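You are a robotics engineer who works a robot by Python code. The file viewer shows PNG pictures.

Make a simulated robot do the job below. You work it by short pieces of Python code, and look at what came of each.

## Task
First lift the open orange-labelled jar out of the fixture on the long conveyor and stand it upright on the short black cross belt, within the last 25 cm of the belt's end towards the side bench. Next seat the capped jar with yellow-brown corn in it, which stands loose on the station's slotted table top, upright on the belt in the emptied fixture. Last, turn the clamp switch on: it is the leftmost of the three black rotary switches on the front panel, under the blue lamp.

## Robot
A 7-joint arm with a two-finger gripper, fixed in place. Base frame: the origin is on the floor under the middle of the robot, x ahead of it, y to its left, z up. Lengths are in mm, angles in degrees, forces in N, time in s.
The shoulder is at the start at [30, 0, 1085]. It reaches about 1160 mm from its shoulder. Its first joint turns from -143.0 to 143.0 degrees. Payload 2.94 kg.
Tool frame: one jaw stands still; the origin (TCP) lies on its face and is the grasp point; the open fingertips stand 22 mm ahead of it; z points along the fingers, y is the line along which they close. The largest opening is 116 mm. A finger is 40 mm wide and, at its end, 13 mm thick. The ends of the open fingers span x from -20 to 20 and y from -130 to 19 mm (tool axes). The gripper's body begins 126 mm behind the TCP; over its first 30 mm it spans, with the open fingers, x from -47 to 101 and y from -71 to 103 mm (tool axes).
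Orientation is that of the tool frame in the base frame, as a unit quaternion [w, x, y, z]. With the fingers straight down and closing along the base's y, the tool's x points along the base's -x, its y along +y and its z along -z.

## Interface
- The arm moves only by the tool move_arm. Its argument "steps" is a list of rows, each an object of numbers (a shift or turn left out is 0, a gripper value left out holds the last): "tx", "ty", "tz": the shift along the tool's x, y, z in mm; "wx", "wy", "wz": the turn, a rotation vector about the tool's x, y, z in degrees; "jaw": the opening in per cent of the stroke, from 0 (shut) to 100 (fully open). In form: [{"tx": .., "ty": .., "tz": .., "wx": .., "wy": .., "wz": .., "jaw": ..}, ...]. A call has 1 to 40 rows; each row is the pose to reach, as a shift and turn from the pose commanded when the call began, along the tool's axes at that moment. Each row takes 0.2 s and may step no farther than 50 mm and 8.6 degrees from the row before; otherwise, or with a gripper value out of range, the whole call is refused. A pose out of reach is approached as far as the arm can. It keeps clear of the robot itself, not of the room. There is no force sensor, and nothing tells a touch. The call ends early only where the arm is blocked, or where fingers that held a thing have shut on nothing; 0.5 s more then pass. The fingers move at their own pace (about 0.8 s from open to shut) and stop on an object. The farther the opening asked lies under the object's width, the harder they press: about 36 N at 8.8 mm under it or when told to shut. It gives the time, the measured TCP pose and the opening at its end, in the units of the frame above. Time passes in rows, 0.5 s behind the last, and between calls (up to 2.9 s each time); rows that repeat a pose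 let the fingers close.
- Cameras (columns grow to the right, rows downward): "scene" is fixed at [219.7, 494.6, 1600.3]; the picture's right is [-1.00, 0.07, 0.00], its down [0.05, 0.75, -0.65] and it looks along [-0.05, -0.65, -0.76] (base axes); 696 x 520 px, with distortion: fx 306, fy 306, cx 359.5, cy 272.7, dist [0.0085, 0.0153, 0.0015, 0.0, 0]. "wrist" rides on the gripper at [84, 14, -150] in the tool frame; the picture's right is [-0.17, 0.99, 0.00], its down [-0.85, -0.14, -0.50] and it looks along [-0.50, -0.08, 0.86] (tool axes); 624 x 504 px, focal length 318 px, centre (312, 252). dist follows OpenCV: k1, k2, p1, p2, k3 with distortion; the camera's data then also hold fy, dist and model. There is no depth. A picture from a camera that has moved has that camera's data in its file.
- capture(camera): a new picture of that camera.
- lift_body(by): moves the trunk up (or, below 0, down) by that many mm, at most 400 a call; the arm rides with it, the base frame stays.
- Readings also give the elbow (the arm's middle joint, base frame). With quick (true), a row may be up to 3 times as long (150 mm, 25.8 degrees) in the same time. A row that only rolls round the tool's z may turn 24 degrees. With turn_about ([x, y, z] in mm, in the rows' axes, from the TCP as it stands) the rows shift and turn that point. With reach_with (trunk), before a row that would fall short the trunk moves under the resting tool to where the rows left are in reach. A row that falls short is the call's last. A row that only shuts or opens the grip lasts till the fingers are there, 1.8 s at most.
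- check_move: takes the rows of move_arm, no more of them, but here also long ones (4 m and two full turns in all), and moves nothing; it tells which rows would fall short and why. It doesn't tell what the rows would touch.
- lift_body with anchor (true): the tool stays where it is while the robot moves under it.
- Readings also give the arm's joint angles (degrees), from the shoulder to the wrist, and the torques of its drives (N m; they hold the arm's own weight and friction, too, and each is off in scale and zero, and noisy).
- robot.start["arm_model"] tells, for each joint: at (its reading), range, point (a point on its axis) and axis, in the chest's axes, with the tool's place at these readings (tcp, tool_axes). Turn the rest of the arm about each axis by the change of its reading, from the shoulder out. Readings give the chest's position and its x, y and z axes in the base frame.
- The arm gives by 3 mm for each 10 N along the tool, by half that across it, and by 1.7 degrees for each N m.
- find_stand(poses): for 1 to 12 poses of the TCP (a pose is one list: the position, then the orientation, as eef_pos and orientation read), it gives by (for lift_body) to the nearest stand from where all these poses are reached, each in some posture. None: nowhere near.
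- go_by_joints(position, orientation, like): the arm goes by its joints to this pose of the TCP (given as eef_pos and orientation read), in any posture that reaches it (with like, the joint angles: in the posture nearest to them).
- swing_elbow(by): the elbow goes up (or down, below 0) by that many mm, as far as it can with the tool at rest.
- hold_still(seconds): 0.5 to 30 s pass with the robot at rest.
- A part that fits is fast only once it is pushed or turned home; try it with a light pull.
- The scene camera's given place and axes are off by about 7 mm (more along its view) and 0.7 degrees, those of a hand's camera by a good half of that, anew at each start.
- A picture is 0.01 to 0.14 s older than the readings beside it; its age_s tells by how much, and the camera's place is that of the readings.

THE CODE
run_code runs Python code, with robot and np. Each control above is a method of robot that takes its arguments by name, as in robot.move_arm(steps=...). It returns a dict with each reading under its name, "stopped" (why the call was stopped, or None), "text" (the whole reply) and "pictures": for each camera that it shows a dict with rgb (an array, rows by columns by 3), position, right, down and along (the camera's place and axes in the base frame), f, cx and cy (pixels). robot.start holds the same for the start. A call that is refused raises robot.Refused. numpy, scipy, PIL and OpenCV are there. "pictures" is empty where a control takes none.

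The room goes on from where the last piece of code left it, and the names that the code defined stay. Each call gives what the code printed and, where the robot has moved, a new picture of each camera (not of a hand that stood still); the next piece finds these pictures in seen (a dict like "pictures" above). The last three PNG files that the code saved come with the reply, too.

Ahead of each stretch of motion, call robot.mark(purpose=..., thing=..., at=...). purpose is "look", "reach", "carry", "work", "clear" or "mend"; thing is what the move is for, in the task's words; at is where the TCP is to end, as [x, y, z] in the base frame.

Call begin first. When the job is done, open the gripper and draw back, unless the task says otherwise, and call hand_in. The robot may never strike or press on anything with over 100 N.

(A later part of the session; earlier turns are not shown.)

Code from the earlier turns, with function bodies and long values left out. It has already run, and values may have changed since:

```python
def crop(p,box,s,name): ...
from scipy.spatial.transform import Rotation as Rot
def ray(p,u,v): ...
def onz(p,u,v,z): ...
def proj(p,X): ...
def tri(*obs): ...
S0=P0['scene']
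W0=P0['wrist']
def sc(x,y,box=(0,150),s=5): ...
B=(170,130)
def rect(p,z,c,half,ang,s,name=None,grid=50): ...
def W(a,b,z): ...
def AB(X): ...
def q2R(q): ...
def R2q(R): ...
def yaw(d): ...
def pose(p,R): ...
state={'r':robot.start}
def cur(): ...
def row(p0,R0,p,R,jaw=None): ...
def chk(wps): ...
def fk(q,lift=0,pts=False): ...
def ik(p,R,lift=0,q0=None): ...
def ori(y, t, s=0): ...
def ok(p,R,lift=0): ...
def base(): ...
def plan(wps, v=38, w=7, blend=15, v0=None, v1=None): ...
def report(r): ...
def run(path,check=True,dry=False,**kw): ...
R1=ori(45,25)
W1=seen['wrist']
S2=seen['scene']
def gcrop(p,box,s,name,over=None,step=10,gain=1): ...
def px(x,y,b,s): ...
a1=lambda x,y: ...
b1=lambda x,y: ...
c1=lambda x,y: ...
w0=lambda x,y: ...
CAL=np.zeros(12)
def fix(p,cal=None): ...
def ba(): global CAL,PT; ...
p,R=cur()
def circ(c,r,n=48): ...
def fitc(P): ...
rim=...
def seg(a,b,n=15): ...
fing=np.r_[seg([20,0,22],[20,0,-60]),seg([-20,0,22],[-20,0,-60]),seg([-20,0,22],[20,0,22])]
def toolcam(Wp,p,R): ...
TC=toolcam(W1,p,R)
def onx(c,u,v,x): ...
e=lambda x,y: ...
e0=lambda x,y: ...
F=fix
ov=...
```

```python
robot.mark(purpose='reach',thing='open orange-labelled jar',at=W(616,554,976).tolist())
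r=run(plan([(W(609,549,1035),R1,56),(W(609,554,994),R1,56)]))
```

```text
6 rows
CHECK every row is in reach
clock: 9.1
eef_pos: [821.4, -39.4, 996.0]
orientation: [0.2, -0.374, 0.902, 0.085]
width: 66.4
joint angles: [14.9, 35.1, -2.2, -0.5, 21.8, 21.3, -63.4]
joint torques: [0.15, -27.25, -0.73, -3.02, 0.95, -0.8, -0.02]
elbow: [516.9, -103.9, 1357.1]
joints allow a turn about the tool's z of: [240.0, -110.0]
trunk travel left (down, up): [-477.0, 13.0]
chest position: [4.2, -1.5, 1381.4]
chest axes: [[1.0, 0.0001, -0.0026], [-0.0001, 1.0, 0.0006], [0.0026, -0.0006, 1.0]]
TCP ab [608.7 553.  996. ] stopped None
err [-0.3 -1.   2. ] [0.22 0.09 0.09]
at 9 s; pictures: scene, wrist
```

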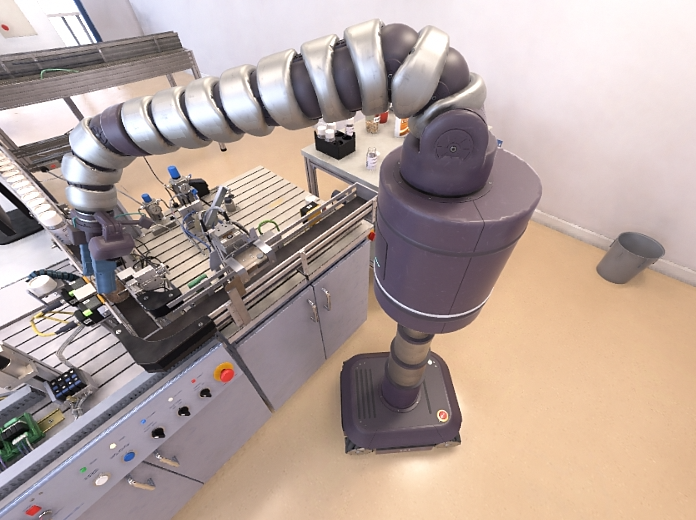

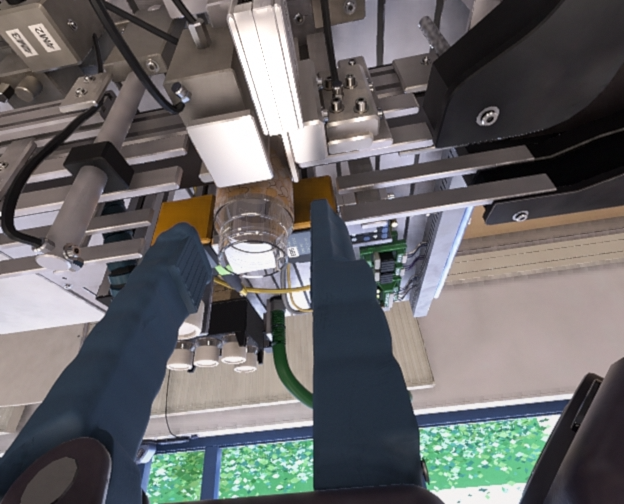

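```python
W2=seen['wrist'];S3=seen['scene']
print(r['pictures'].keys(), W2['position'], r['pictures']['wrist']['position'] if r['pictures'] else None)
rr=robot.capture(camera='wrist');print(rr['text'])
p,R=cur();print(toolcam(W2,p,R)['position'], toolcam(W0,np.array(robot.start['eef_pos']),q2R(robot.start['orientation']))['position'])
gcrop(F(W2),(160,100,360,310),6,'a.png',ov,gain=1.3);gcrop(F(W2),(450,90,560,240),6,'b.png',[(np.array([PT['s2'],PT['s4']]),'red')],gain=1.3)
gcrop(F(S3),(70,245,150,315),13,'c.png',ov+[(p+R.apply(fing),'red'),(p+R.apply(fing+[0,13,0]),'yellow')],gain=1.3)
```

```text
dict_keys([]) [ 713.3 -127.6 1096.5] None
taken
[  83.08763971   14.66200629 -149.82179314] [  83.0000343    15.1        -149.93429997]
at 9 s; pictures: a.png, b.png, c.png
```

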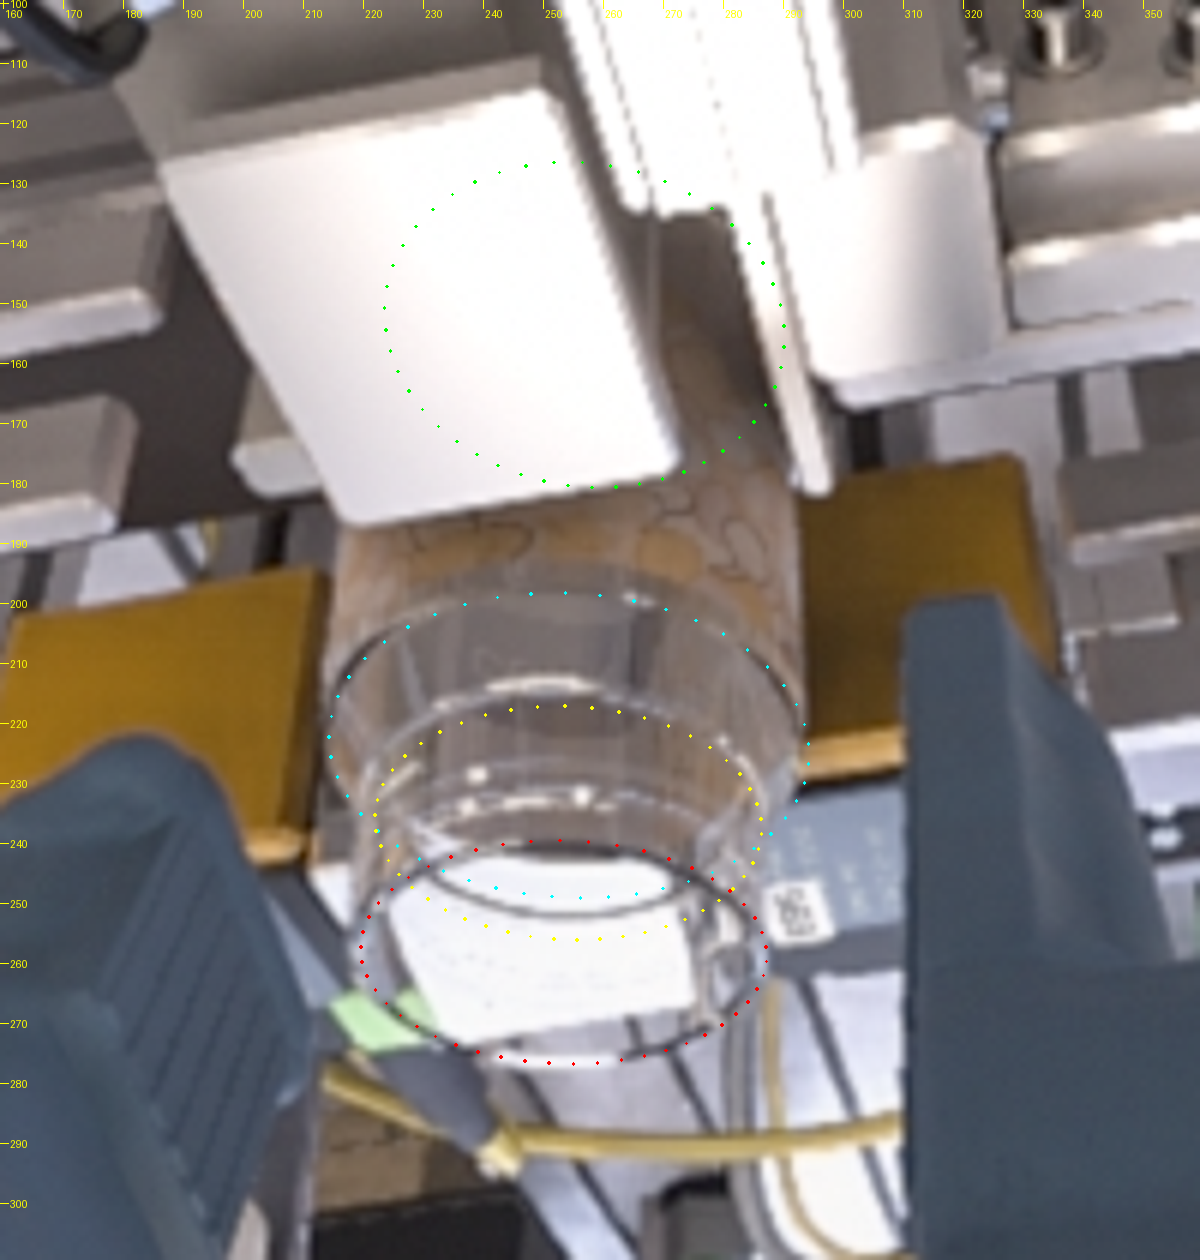

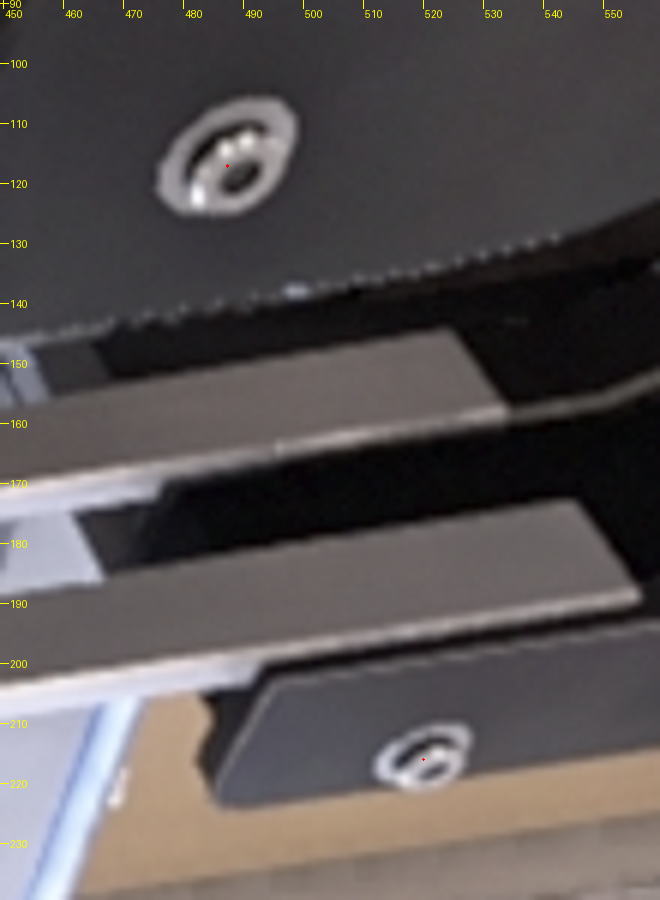

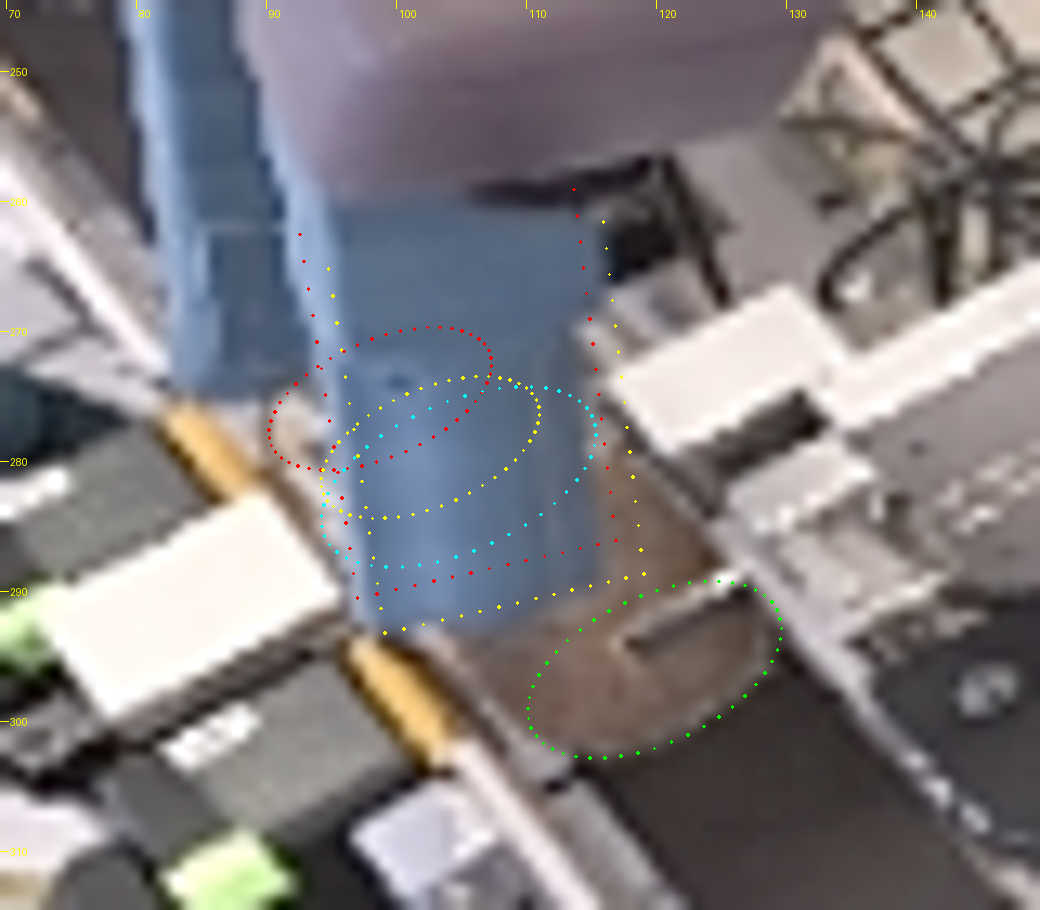

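```python
T0=toolcam(W0,np.array(robot.start['eef_pos']),q2R(robot.start['orientation']))
MT=np.stack([T0['right'],T0['down'],T0['along']],1)
def settled(Wp):
    M=np.stack([Wp['right'],Wp['down'],Wp['along']],1);R=Rot.from_matrix(M@MT.T);return Wp['position']-R.apply(T0['position']),R
print(AB(settled(W2)[0]),AB(settled(W1)[0]))
G1=W(619.5,554,975)
path=plan([(W(615,554,980),R1,53),(G1,R1,50)],blend=3)+[(G1,R1,30)]
r=run(path)
```

```text
[609.1 552.9 995.8] [ 589.3  515.8 1085.7]
4 rows
CHECK would fall short: row 2, 3, 4 (row 2: joint 2 at its end (1 is at the shoulder); short by 7.0 mm and 0.0 degrees; the last pose is in reach with the trunk moved by -50.0 mm; with reach_with the robot looks for a place from which the rows are in reach)
at 9 s; pictures: scene, wrist
```

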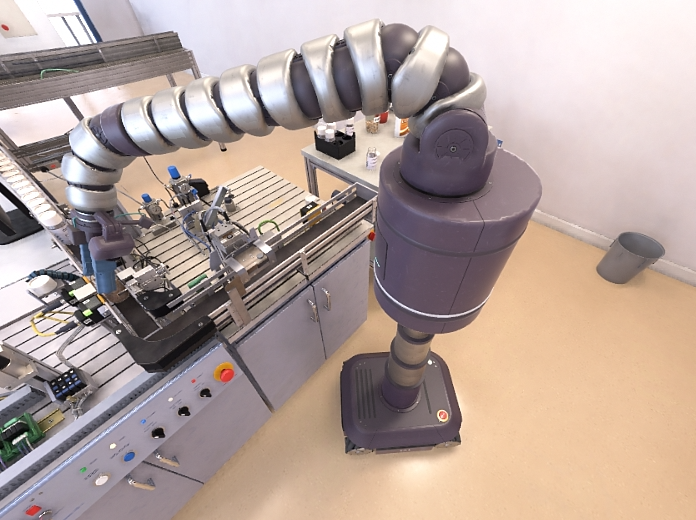

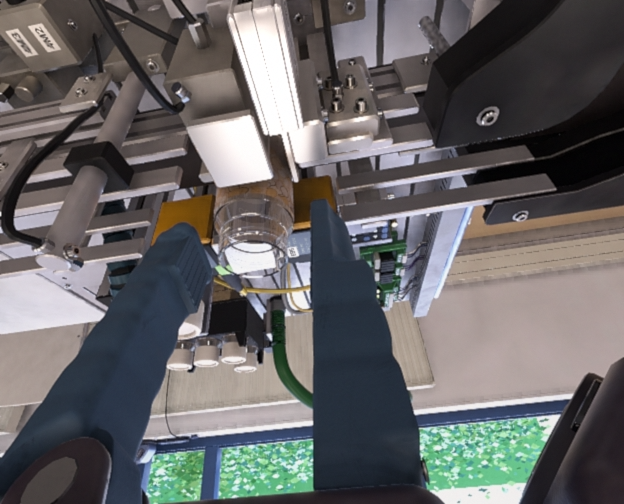

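```python
for l in (-15,-25,-35,-50): print(l,[ok(W(619.5,554,z),R1,l) for z in (955,965,975,1050,1065,1080,1100)])
```

```text
-15 [0, 0, 0, 1, 1, 1, 1]
-25 [0, 0, 0, 1, 1, 1, 1]
-35 [0, 0, 1, 1, 1, 1, 1]
-50 [0, 1, 1, 1, 1, 1, 1]
at 9 s; pictures: scene, wrist
```

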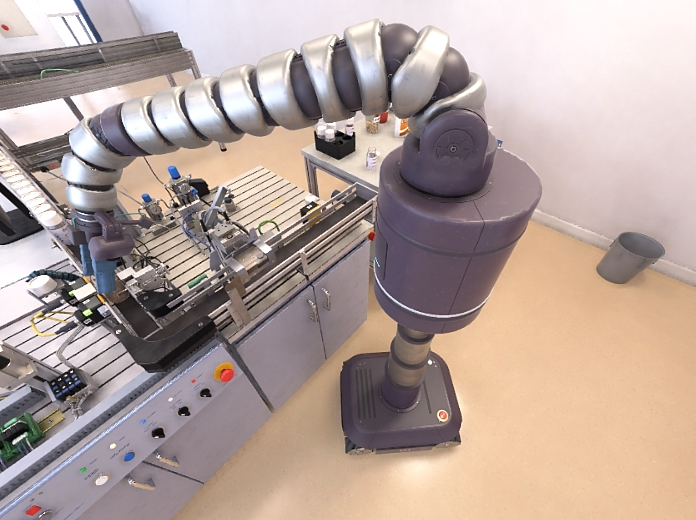

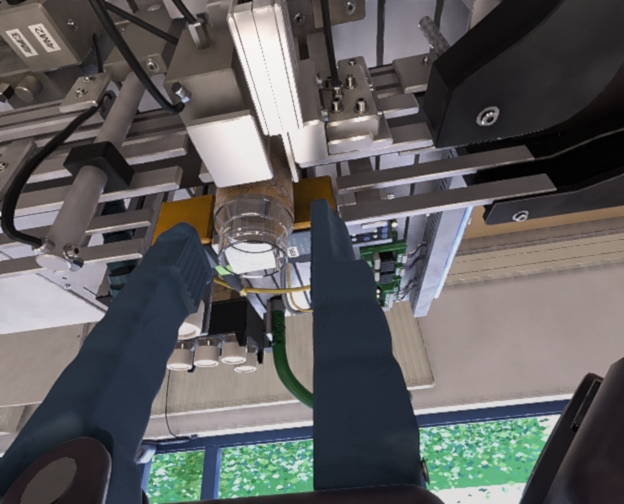

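```python
r=robot.lift_body(by=-55,anchor=True);report(r);state['cmd']=None
path=plan([(W(615,554,980),R1,53),(G1,R1,50)],blend=3)+[(G1,R1,30)]
run(path,dry=True)
```

```text
clock: 10.9
eef_pos: [821.0, -39.2, 994.4]
orientation: [0.201, -0.374, 0.902, 0.084]
width: 66.4
joint angles: [15.7, 31.4, -2.8, 3.0, 23.2, 20.3, -64.3]
joint torques: [2.15, -27.11, -3.03, -4.75, 0.88, -0.38, 0.06]
elbow: [518.0, -108.1, 1364.9]
trunk travel left (down, up): [-422.0, 68.0]
chest position: [3.3, -0.6, 1324.9]
chest axes: [[1.0, 0.0001, -0.0026], [-0.0001, 1.0, 0.0007], [0.0026, -0.0007, 1.0]]
TCP ab [608.3 552.8 994.4] stopped None
4 rows
CHECK every row is in reach
at 11 s; pictures: scene, wrist
```

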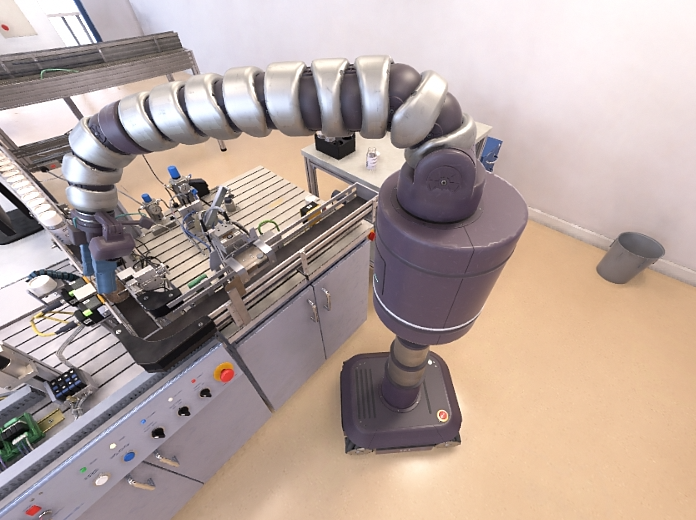

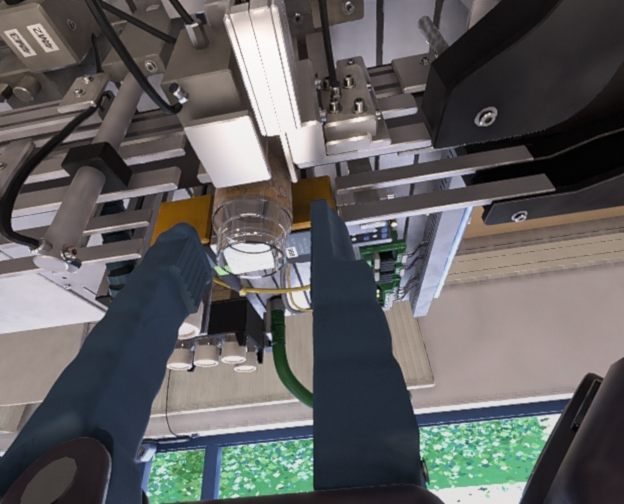

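```python
path[-1]=(G1,R1,33)
r=run(path)
```

```text
4 rows
CHECK every row is in reach
clock: 12.7
eef_pos: [829.5, -47.4, 975.3]
orientation: [0.203, -0.374, 0.901, 0.082]
width: 45.2
joint angles: [14.8, 34.2, -1.9, -0.7, 21.6, 22.3, -62.6]
joint torques: [-0.33, -2.11, -1.46, -3.26, 0.62, 5.64, -0.1]
elbow: [523.0, -111.0, 1327.1]
joints allow a turn about the tool's z of: [230.0, -110.0]
trunk travel left (down, up): [-422.0, 68.0]
chest position: [3.8, 0.5, 1326.6]
chest axes: [[1.0, -0.0001, -0.0023], [0.0001, 1.0, 0.0007], [0.0023, -0.0007, 1.0]]
TCP ab [620.1 553.  975.3] stopped None
err [ 0.6 -1.   0.3] [ 0.04 -0.38  0.03]
at 13 s; pictures: scene, wrist
```

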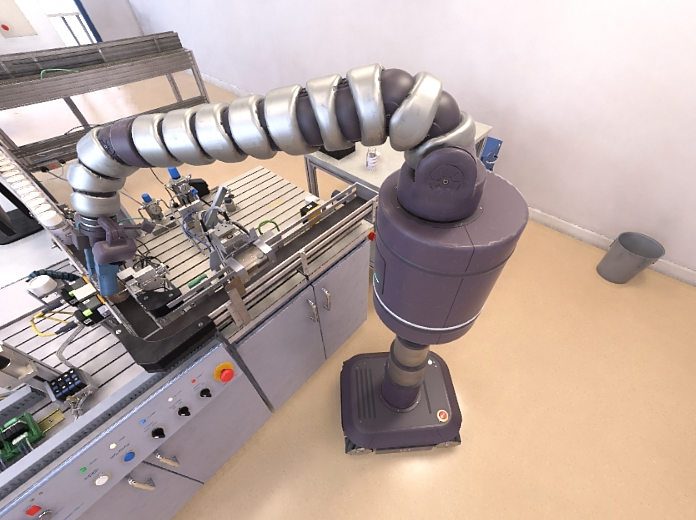

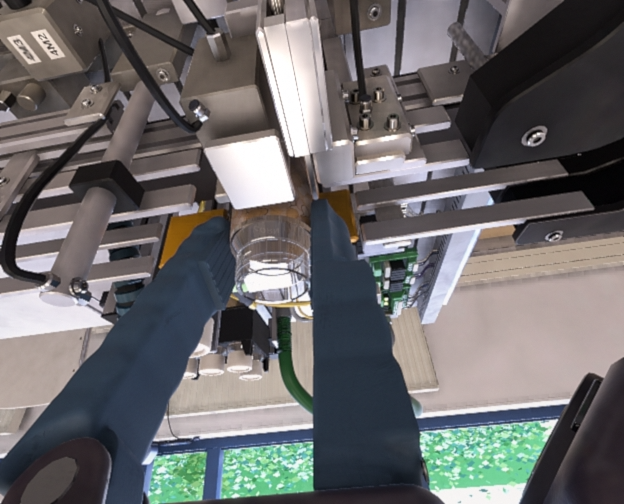

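```python
W3=seen['wrist'];S4=seen['scene'];pG1,RG1=settled(W3);print(AB(pG1))
gcrop(F(W3),(170,130,370,330),6,'a.png',ov,gain=1.4)
gcrop(F(S4),(70,245,150,315),13,'c.png',ov[3:],gain=1.4)
```

```text
[620.3 552.9 976.8]
at 13 s; pictures: a.png, c.png
```

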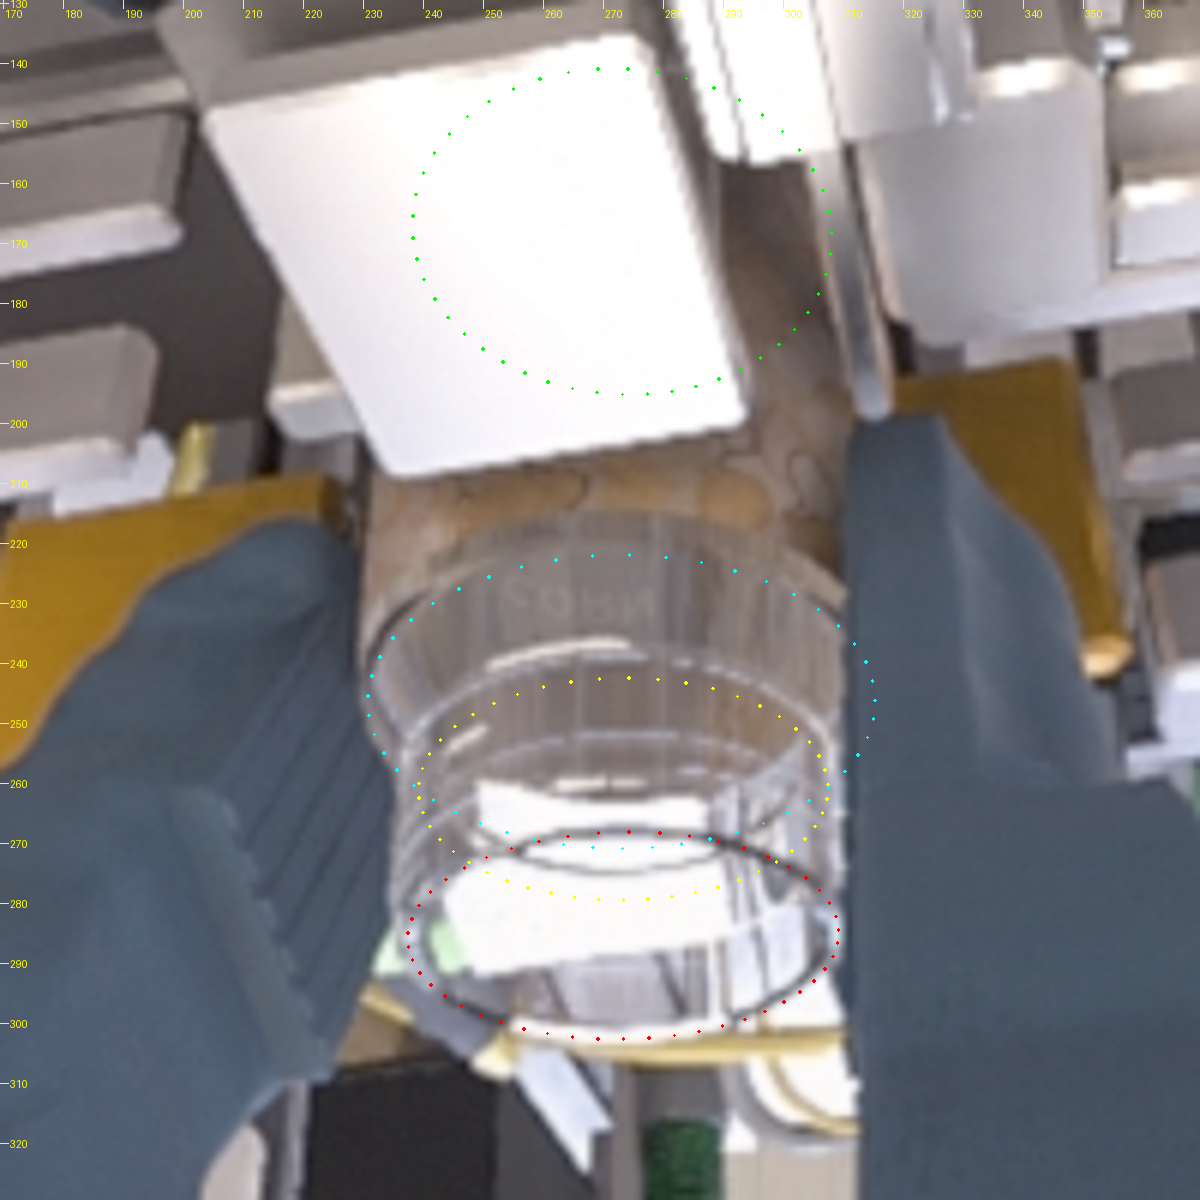

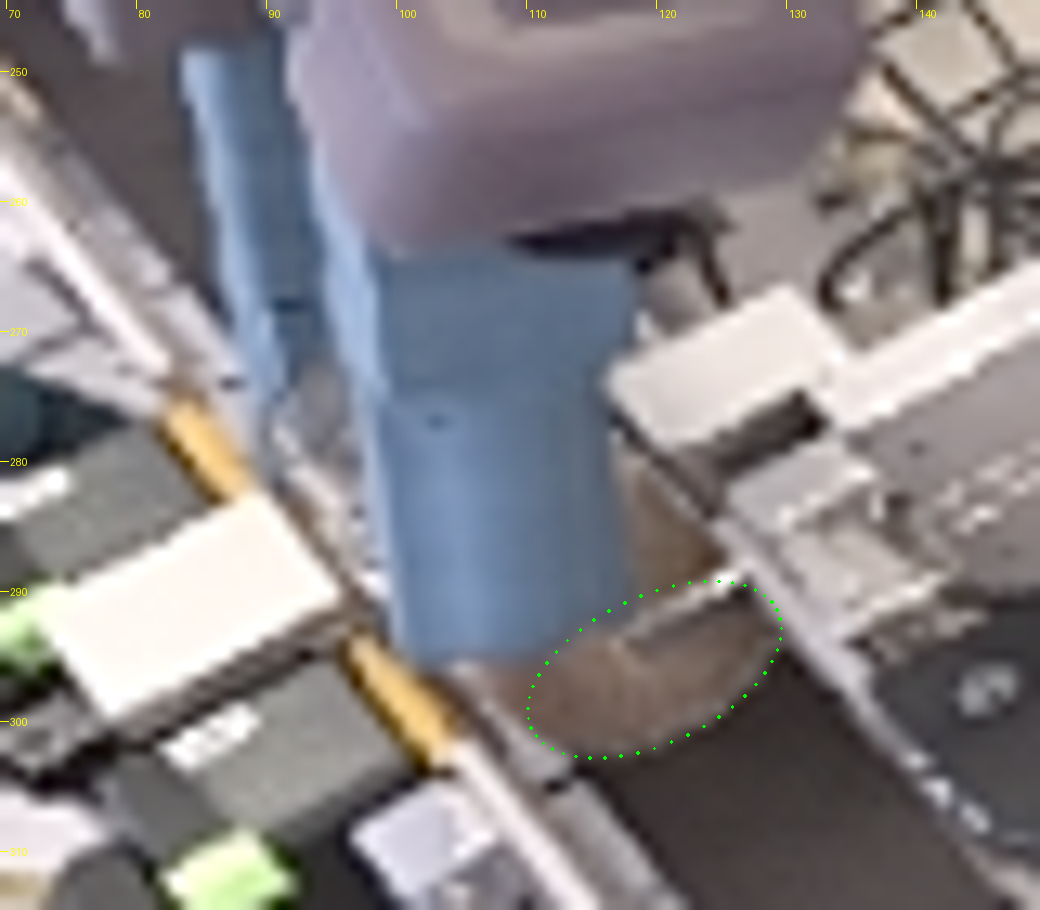

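```python
sb=lambda x,y:sc(x,y,B)
for n,s_,w_ in [('pusher screw',(300,533),(357,84)),('cable top',(222,385),(290,310)),('plate corner',(278,655),(522,104)),('green loop',(490,455),(30,60)),('bar low',(185,470),(203,462)),('plug',(320,462),(195,132))]:
    X,er=tri((F(S0),*sb(*s_)),(F(W0),*w0(*w_)));print(n,AB(X),er)
# bar: intersect scene rays with the wrist plane
o,d1=ray(F(W0),*w0(200,462));_,d2=ray(F(W0),*w0(0,450));n=np.cross(d1,d2)
for s_ in [(185,470),(262,288)]:
    o2,d=ray(F(S0),*sb(*s_));print('bar',AB(o2+d*((o-o2)@n)/(d@n)))
se=lambda x,y:px(x,y,(280,170),11)
for z in (955,965,975):print(z,'far end',AB(onz(F(S0),*se(845,138),z)),'near end',AB(onz(F(S0),*se(1095,262),z)),'near mid',AB(onz(F(S0),*se(280,850),z)),'far mid',AB(onz(F(S0),*se(10,688),z)))
for z in (900,910):print(z,'belt corner',AB(onz(F(S0),*se(850,288),z)),AB(onz(F(S0),*se(50,835),z)))
for z in (955,965,975):print(z,'wrist rails',AB(onz(F(W0),*w0(700,88),z)),AB(onz(F(W0),*w0(560,240),z)))
print('belt edges',AB(onz(F(W0),*w0(560,215),910)),AB(onz(F(W0),*w0(680,140),910)))
rect(F(S0),962,W(400,150,0),400,-45,1.5,'a.png');rect(F(W0),962,W(400,150,0),400,-45,1.5,'b.png')
```

```text
pusher screw [ 445.8  282.9 1059.9] [0.8, 0.8]
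cable top [ 516.8  285.8 1108.1] [21.3, 21.3]
plate corner [ 416.   331.  1025.3] [3.2, 3.2]
green loop [550.8 108.5 949.3] [1.8, 1.8]
bar low [806.8 219.2 860.3] [4.2, 4.2]
plug [ 500.9  235.3 1049.8] [1.9, 1.9]
bar [821.9 210.6 849.4]
bar [815.6 106.9 958.3]
955 far end [ 472.7 -244.   955. ] near end [ 363.5 -243.7  955. ] near mid [360.  116.7 955. ] far mid [467.4 122.6 955. ]
965 far end [ 462.3 -232.4  965. ] near end [ 354.8 -232.1  965. ] near mid [351.4 122.8 965. ] far mid [457.1 128.6 965. ]
975 far end [ 451.9 -220.7  975. ] near end [ 346.1 -220.4  975. ] near mid [342.8 128.9 975. ] far mid [446.8 134.5 975. ]
900 belt corner [ 466.5 -239.1  900. ] [463.9 124.  900. ]
910 belt corner [ 457.  -228.4  910. ] [454.5 129.5 910. ]
955 wrist rails [359.9 397.3 955. ] [464.8 377.4 955. ]
965 wrist rails [361.  396.8 965. ] [463.2 377.4 965. ]
975 wrist rails [362.  396.2 975. ] [461.6 377.4 975. ]
belt edges [459.6 369.6 910. ] [382.8 406.4 910. ]
at 13 s; pictures: a.png, b.png
```

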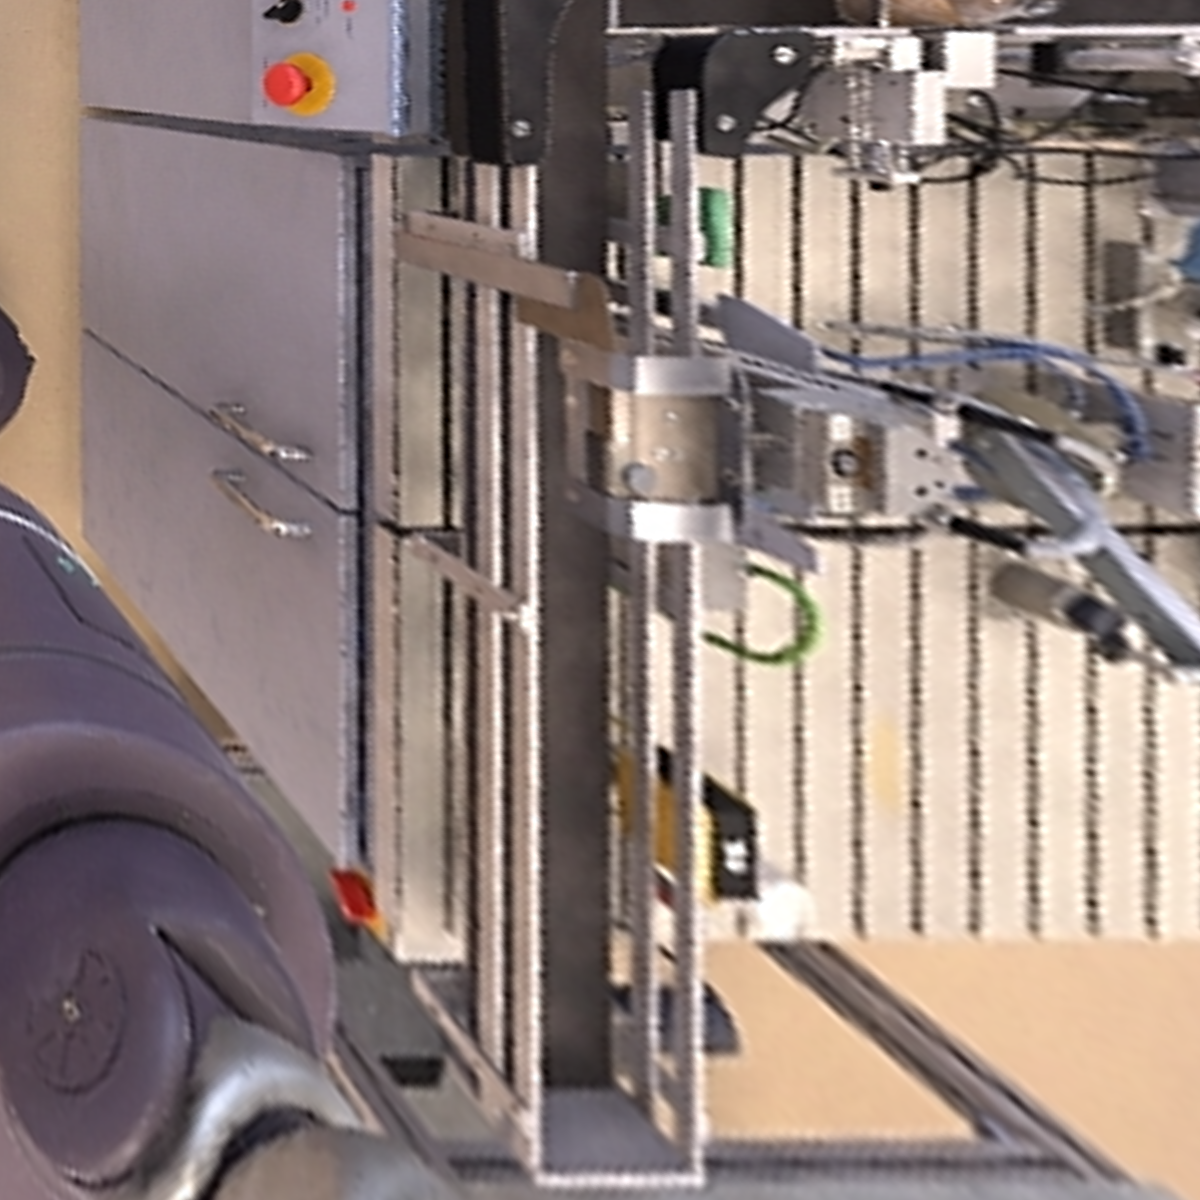

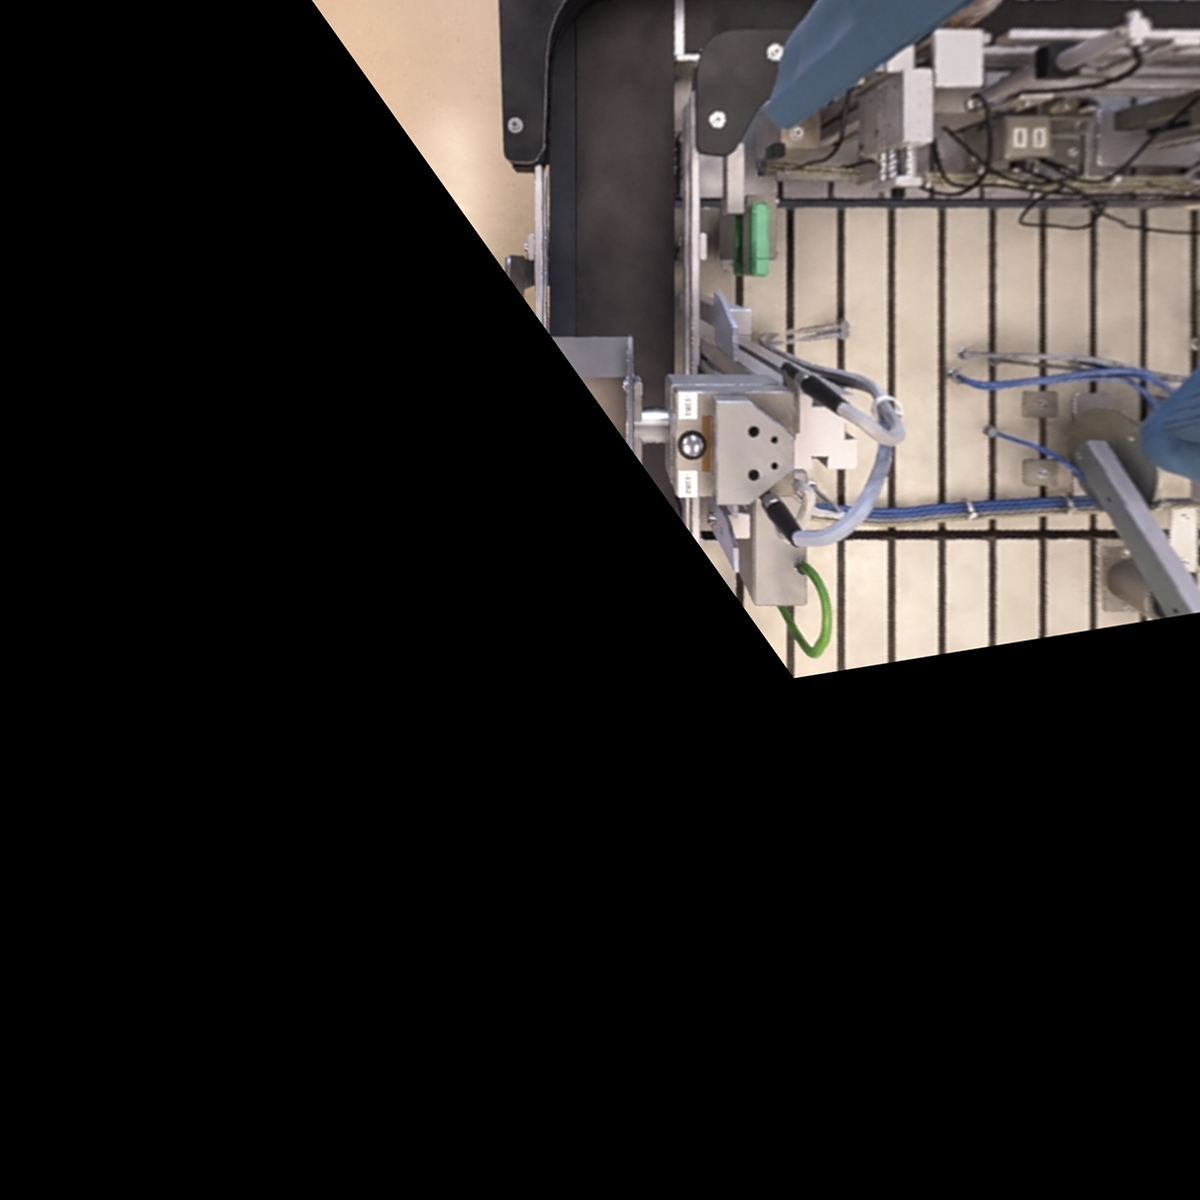

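```python
JOFF=R1.inv().apply(W(643,556.5,976)-W(620,553,976));print(JOFF)
def jp(a,b,z,y,t=25,off=None): R=ori(y,t);return (W(a,b,z)-R.apply(JOFF if off is None else off),R)
for y in (0,-15,-25,-35,-45):
  for b in (-100,-150):
    wps=[(G1+[0,0,90],R1),jp(560,450,1175,35),jp(480,220,1185,15),jp(425,b+70,1130,y*.8),jp(415,b,1060,y),jp(415,b,968,y)]
    print(y,b,end=' ');chk(wps)
def camat(p,R):
    q=dict(T0);q['position']=p+R.apply(T0['position'])
    for k in('right','down','along'):q[k]=R.apply(T0[k])
    return q
for y in (0,-15,-25,-35,-45):
    print(y,[proj(camat(*jp(415,-130,z,y)),W(628,-143,840)).round() for z in (1060,976)])
```

```text
[ -3.17207725 -23.           1.47916392]
0 -100 would fall short: row 4 (row 4: joint 4 at its end (1 is at the shoulder); short by 60.0 mm and 4.0 degrees; another posture of the arm reaches the last pose; with reach_with the robot looks for a place from which the rows are in reach)
0 -150 every row is in reach
-15 -100 would fall short: row 4, 5, 6 (row 4: joint 4 at its end (1 is at the shoulder); short by 116.0 mm and 13.0 degrees; another posture of the arm reaches the last pose; with reach_with the robot looks for a place from which the rows are in reach)
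-15 -150 would fall short: row 4, 5, 6 (row 4: joint 4 at its end (1 is at the shoulder); short by 117.0 mm and 11.0 degrees; another posture of the arm reaches the last pose; with reach_with the robot looks for a place from which the rows are in reach)
-25 -100 would fall short: row 4, 5, 6 (row 4: joint 4 at its end (1 is at the shoulder); short by 126.0 mm and 18.0 degrees; the last pose is in reach with the trunk moved by 50.0 mm; with reach_with the robot looks for a place from which the rows are in reach)
-25 -150 would fall short: row 4, 5, 6 (row 4: joint 4 at its end (1 is at the shoulder); short by 157.0 mm and 19.0 degrees; another posture of the arm reaches the last pose; with reach_with the robot looks for a place from which the rows are in reach)
-35 -100 would fall short: row 4, 5, 6 (row 4: joint 4 at its end (1 is at the shoulder); short by 135.0 mm and 25.0 degrees; the last pose is in reach with the trunk moved by 50.0 mm; with reach_with the robot looks for a place from which the rows are in reach)
-35 -150 would fall short: row 4, 5, 6 (row 4: joint 4 at its end (1 is at the shoulder); short by 170.0 mm and 25.0 degrees; another posture of the arm reaches the last pose; with reach_with the robot looks for a place from which the rows are in reach)
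-45 -100 would fall short: row 4, 5, 6 (row 4: joint 4 at its end (1 is at the shoulder); short by 125.0 mm and 26.0 degrees; the last pose is in reach with the trunk moved by -300.0 mm; with reach_with the robot looks for a place from which the rows are in reach)
-45 -150 would fall short: row 4, 5, 6 (row 4: joint 4 at its end (1 is at the shoulder); short by 173.0 mm and 29.0 degrees; the last pose is in reach with the trunk moved by 50.0 mm; with reach_with the robot looks for a place from which the rows are in reach)
0 [array([183., 197.]), array([172., 247.])]
-15 [array([223., 210.]), array([217., 259.])]
-25 [array([249., 215.]), array([246., 263.])]
-35 [array([274., 217.]), array([274., 263.])]
-45 [array([299., 215.]), array([302., 262.])]
at 13 s; pictures: scene, wrist
```

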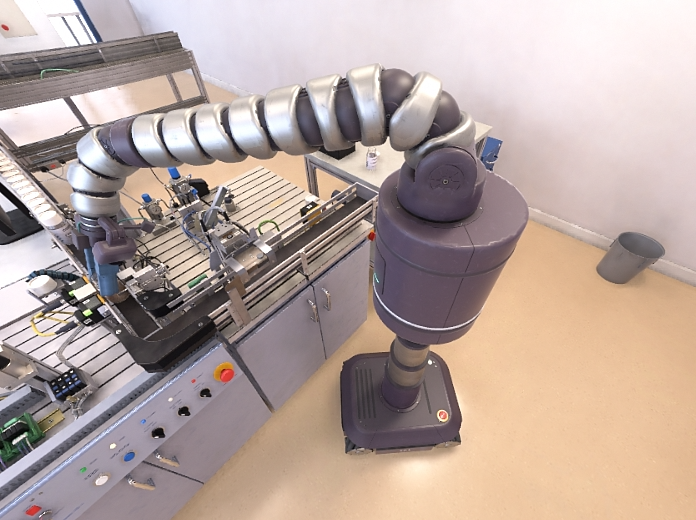

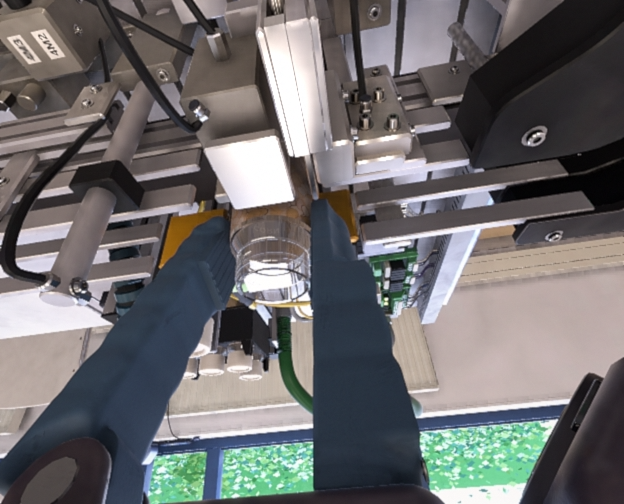

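```python
Y2=8
wps=[(G1+[0,0,100],R1),jp(565,450,1175,38),jp(500,220,1185,25),jp(450,-50,1125,14),jp(412,-140,1050,Y2)]
path=plan(wps,blend=14,v=45,v0=6)
print(np.array([AB(x[0]) for x in path[:8]]))
run(path+[(*jp(412,-140,z,Y2),33) for z in (1010,965)],dry=True)
robot.mark(purpose='carry',thing='open orange-labelled jar',at=jp(412,-140,975,Y2)[0].tolist())
r=run(path)
```

```text
[[ 619.5  554.   980.9]
 [ 619.5  554.   992.8]
 [ 619.5  554.  1010.5]
 [ 619.5  554.  1034.2]
 [ 618.7  552.9 1063.2]
 [ 607.9  538.4 1089.7]
 [ 588.4  512.1 1115. ]
 [ 567.3  483.7 1142.2]]
27 rows
CHECK every row is in reach
25 rows
CHECK every row is in reach
clock: 18.2
eef_pos: [184.5, -366.5, 1049.7]
orientation: [0.216, -0.068, 0.974, 0.017]
width: 45.1
joint angles: [83.4, 14.1, 16.1, 32.5, -1.4, 4.4, -111.0]
joint torques: [0.5, -16.2, -0.59, -4.07, 0.25, 1.84, -0.09]
elbow: [-29.1, -353.9, 1532.2]
joints allow a turn about the tool's z of: [340.0, -110.0]
trunk travel left (down, up): [-422.0, 68.0]
chest position: [-0.1, -2.0, 1327.3]
chest axes: [[1.0, 0.0, -0.0003], [0.0, 1.0, 0.002], [0.0003, -0.002, 1.0]]
TCP ab [ 389.6 -128.7 1049.7] stopped None
err [-1.9  0.3 -0.3] [0.22 0.01 0.03]
at 18 s; pictures: scene, wrist
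```

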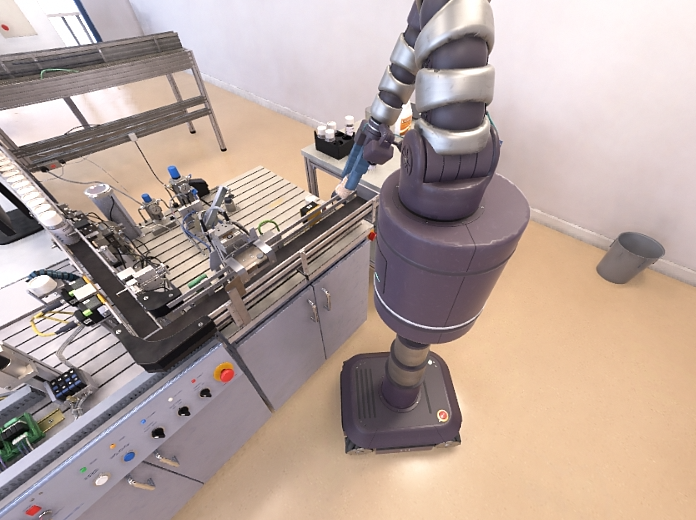

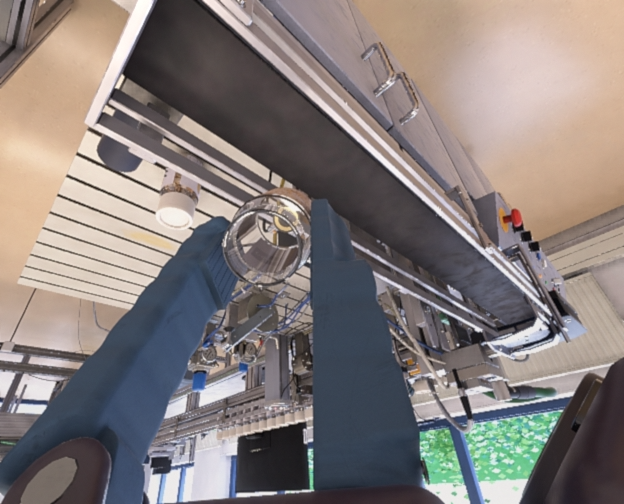

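```python
W4=seen['wrist'];S5=seen['scene'];p4,R4=settled(W4);print(AB(p4))
gcrop(F(W4),(200,160,340,310),8,'a.png',gain=1.4)
gcrop(F(S5),(315,140,395,225),13,'b.png',gain=1.2)
gcrop(F(W4),(70,100,230,250),7,'c.png',gain=1.1)
```

```text
[ 390.8 -129.7 1049.7]
at 18 s; pictures: a.png, b.png, c.png
```

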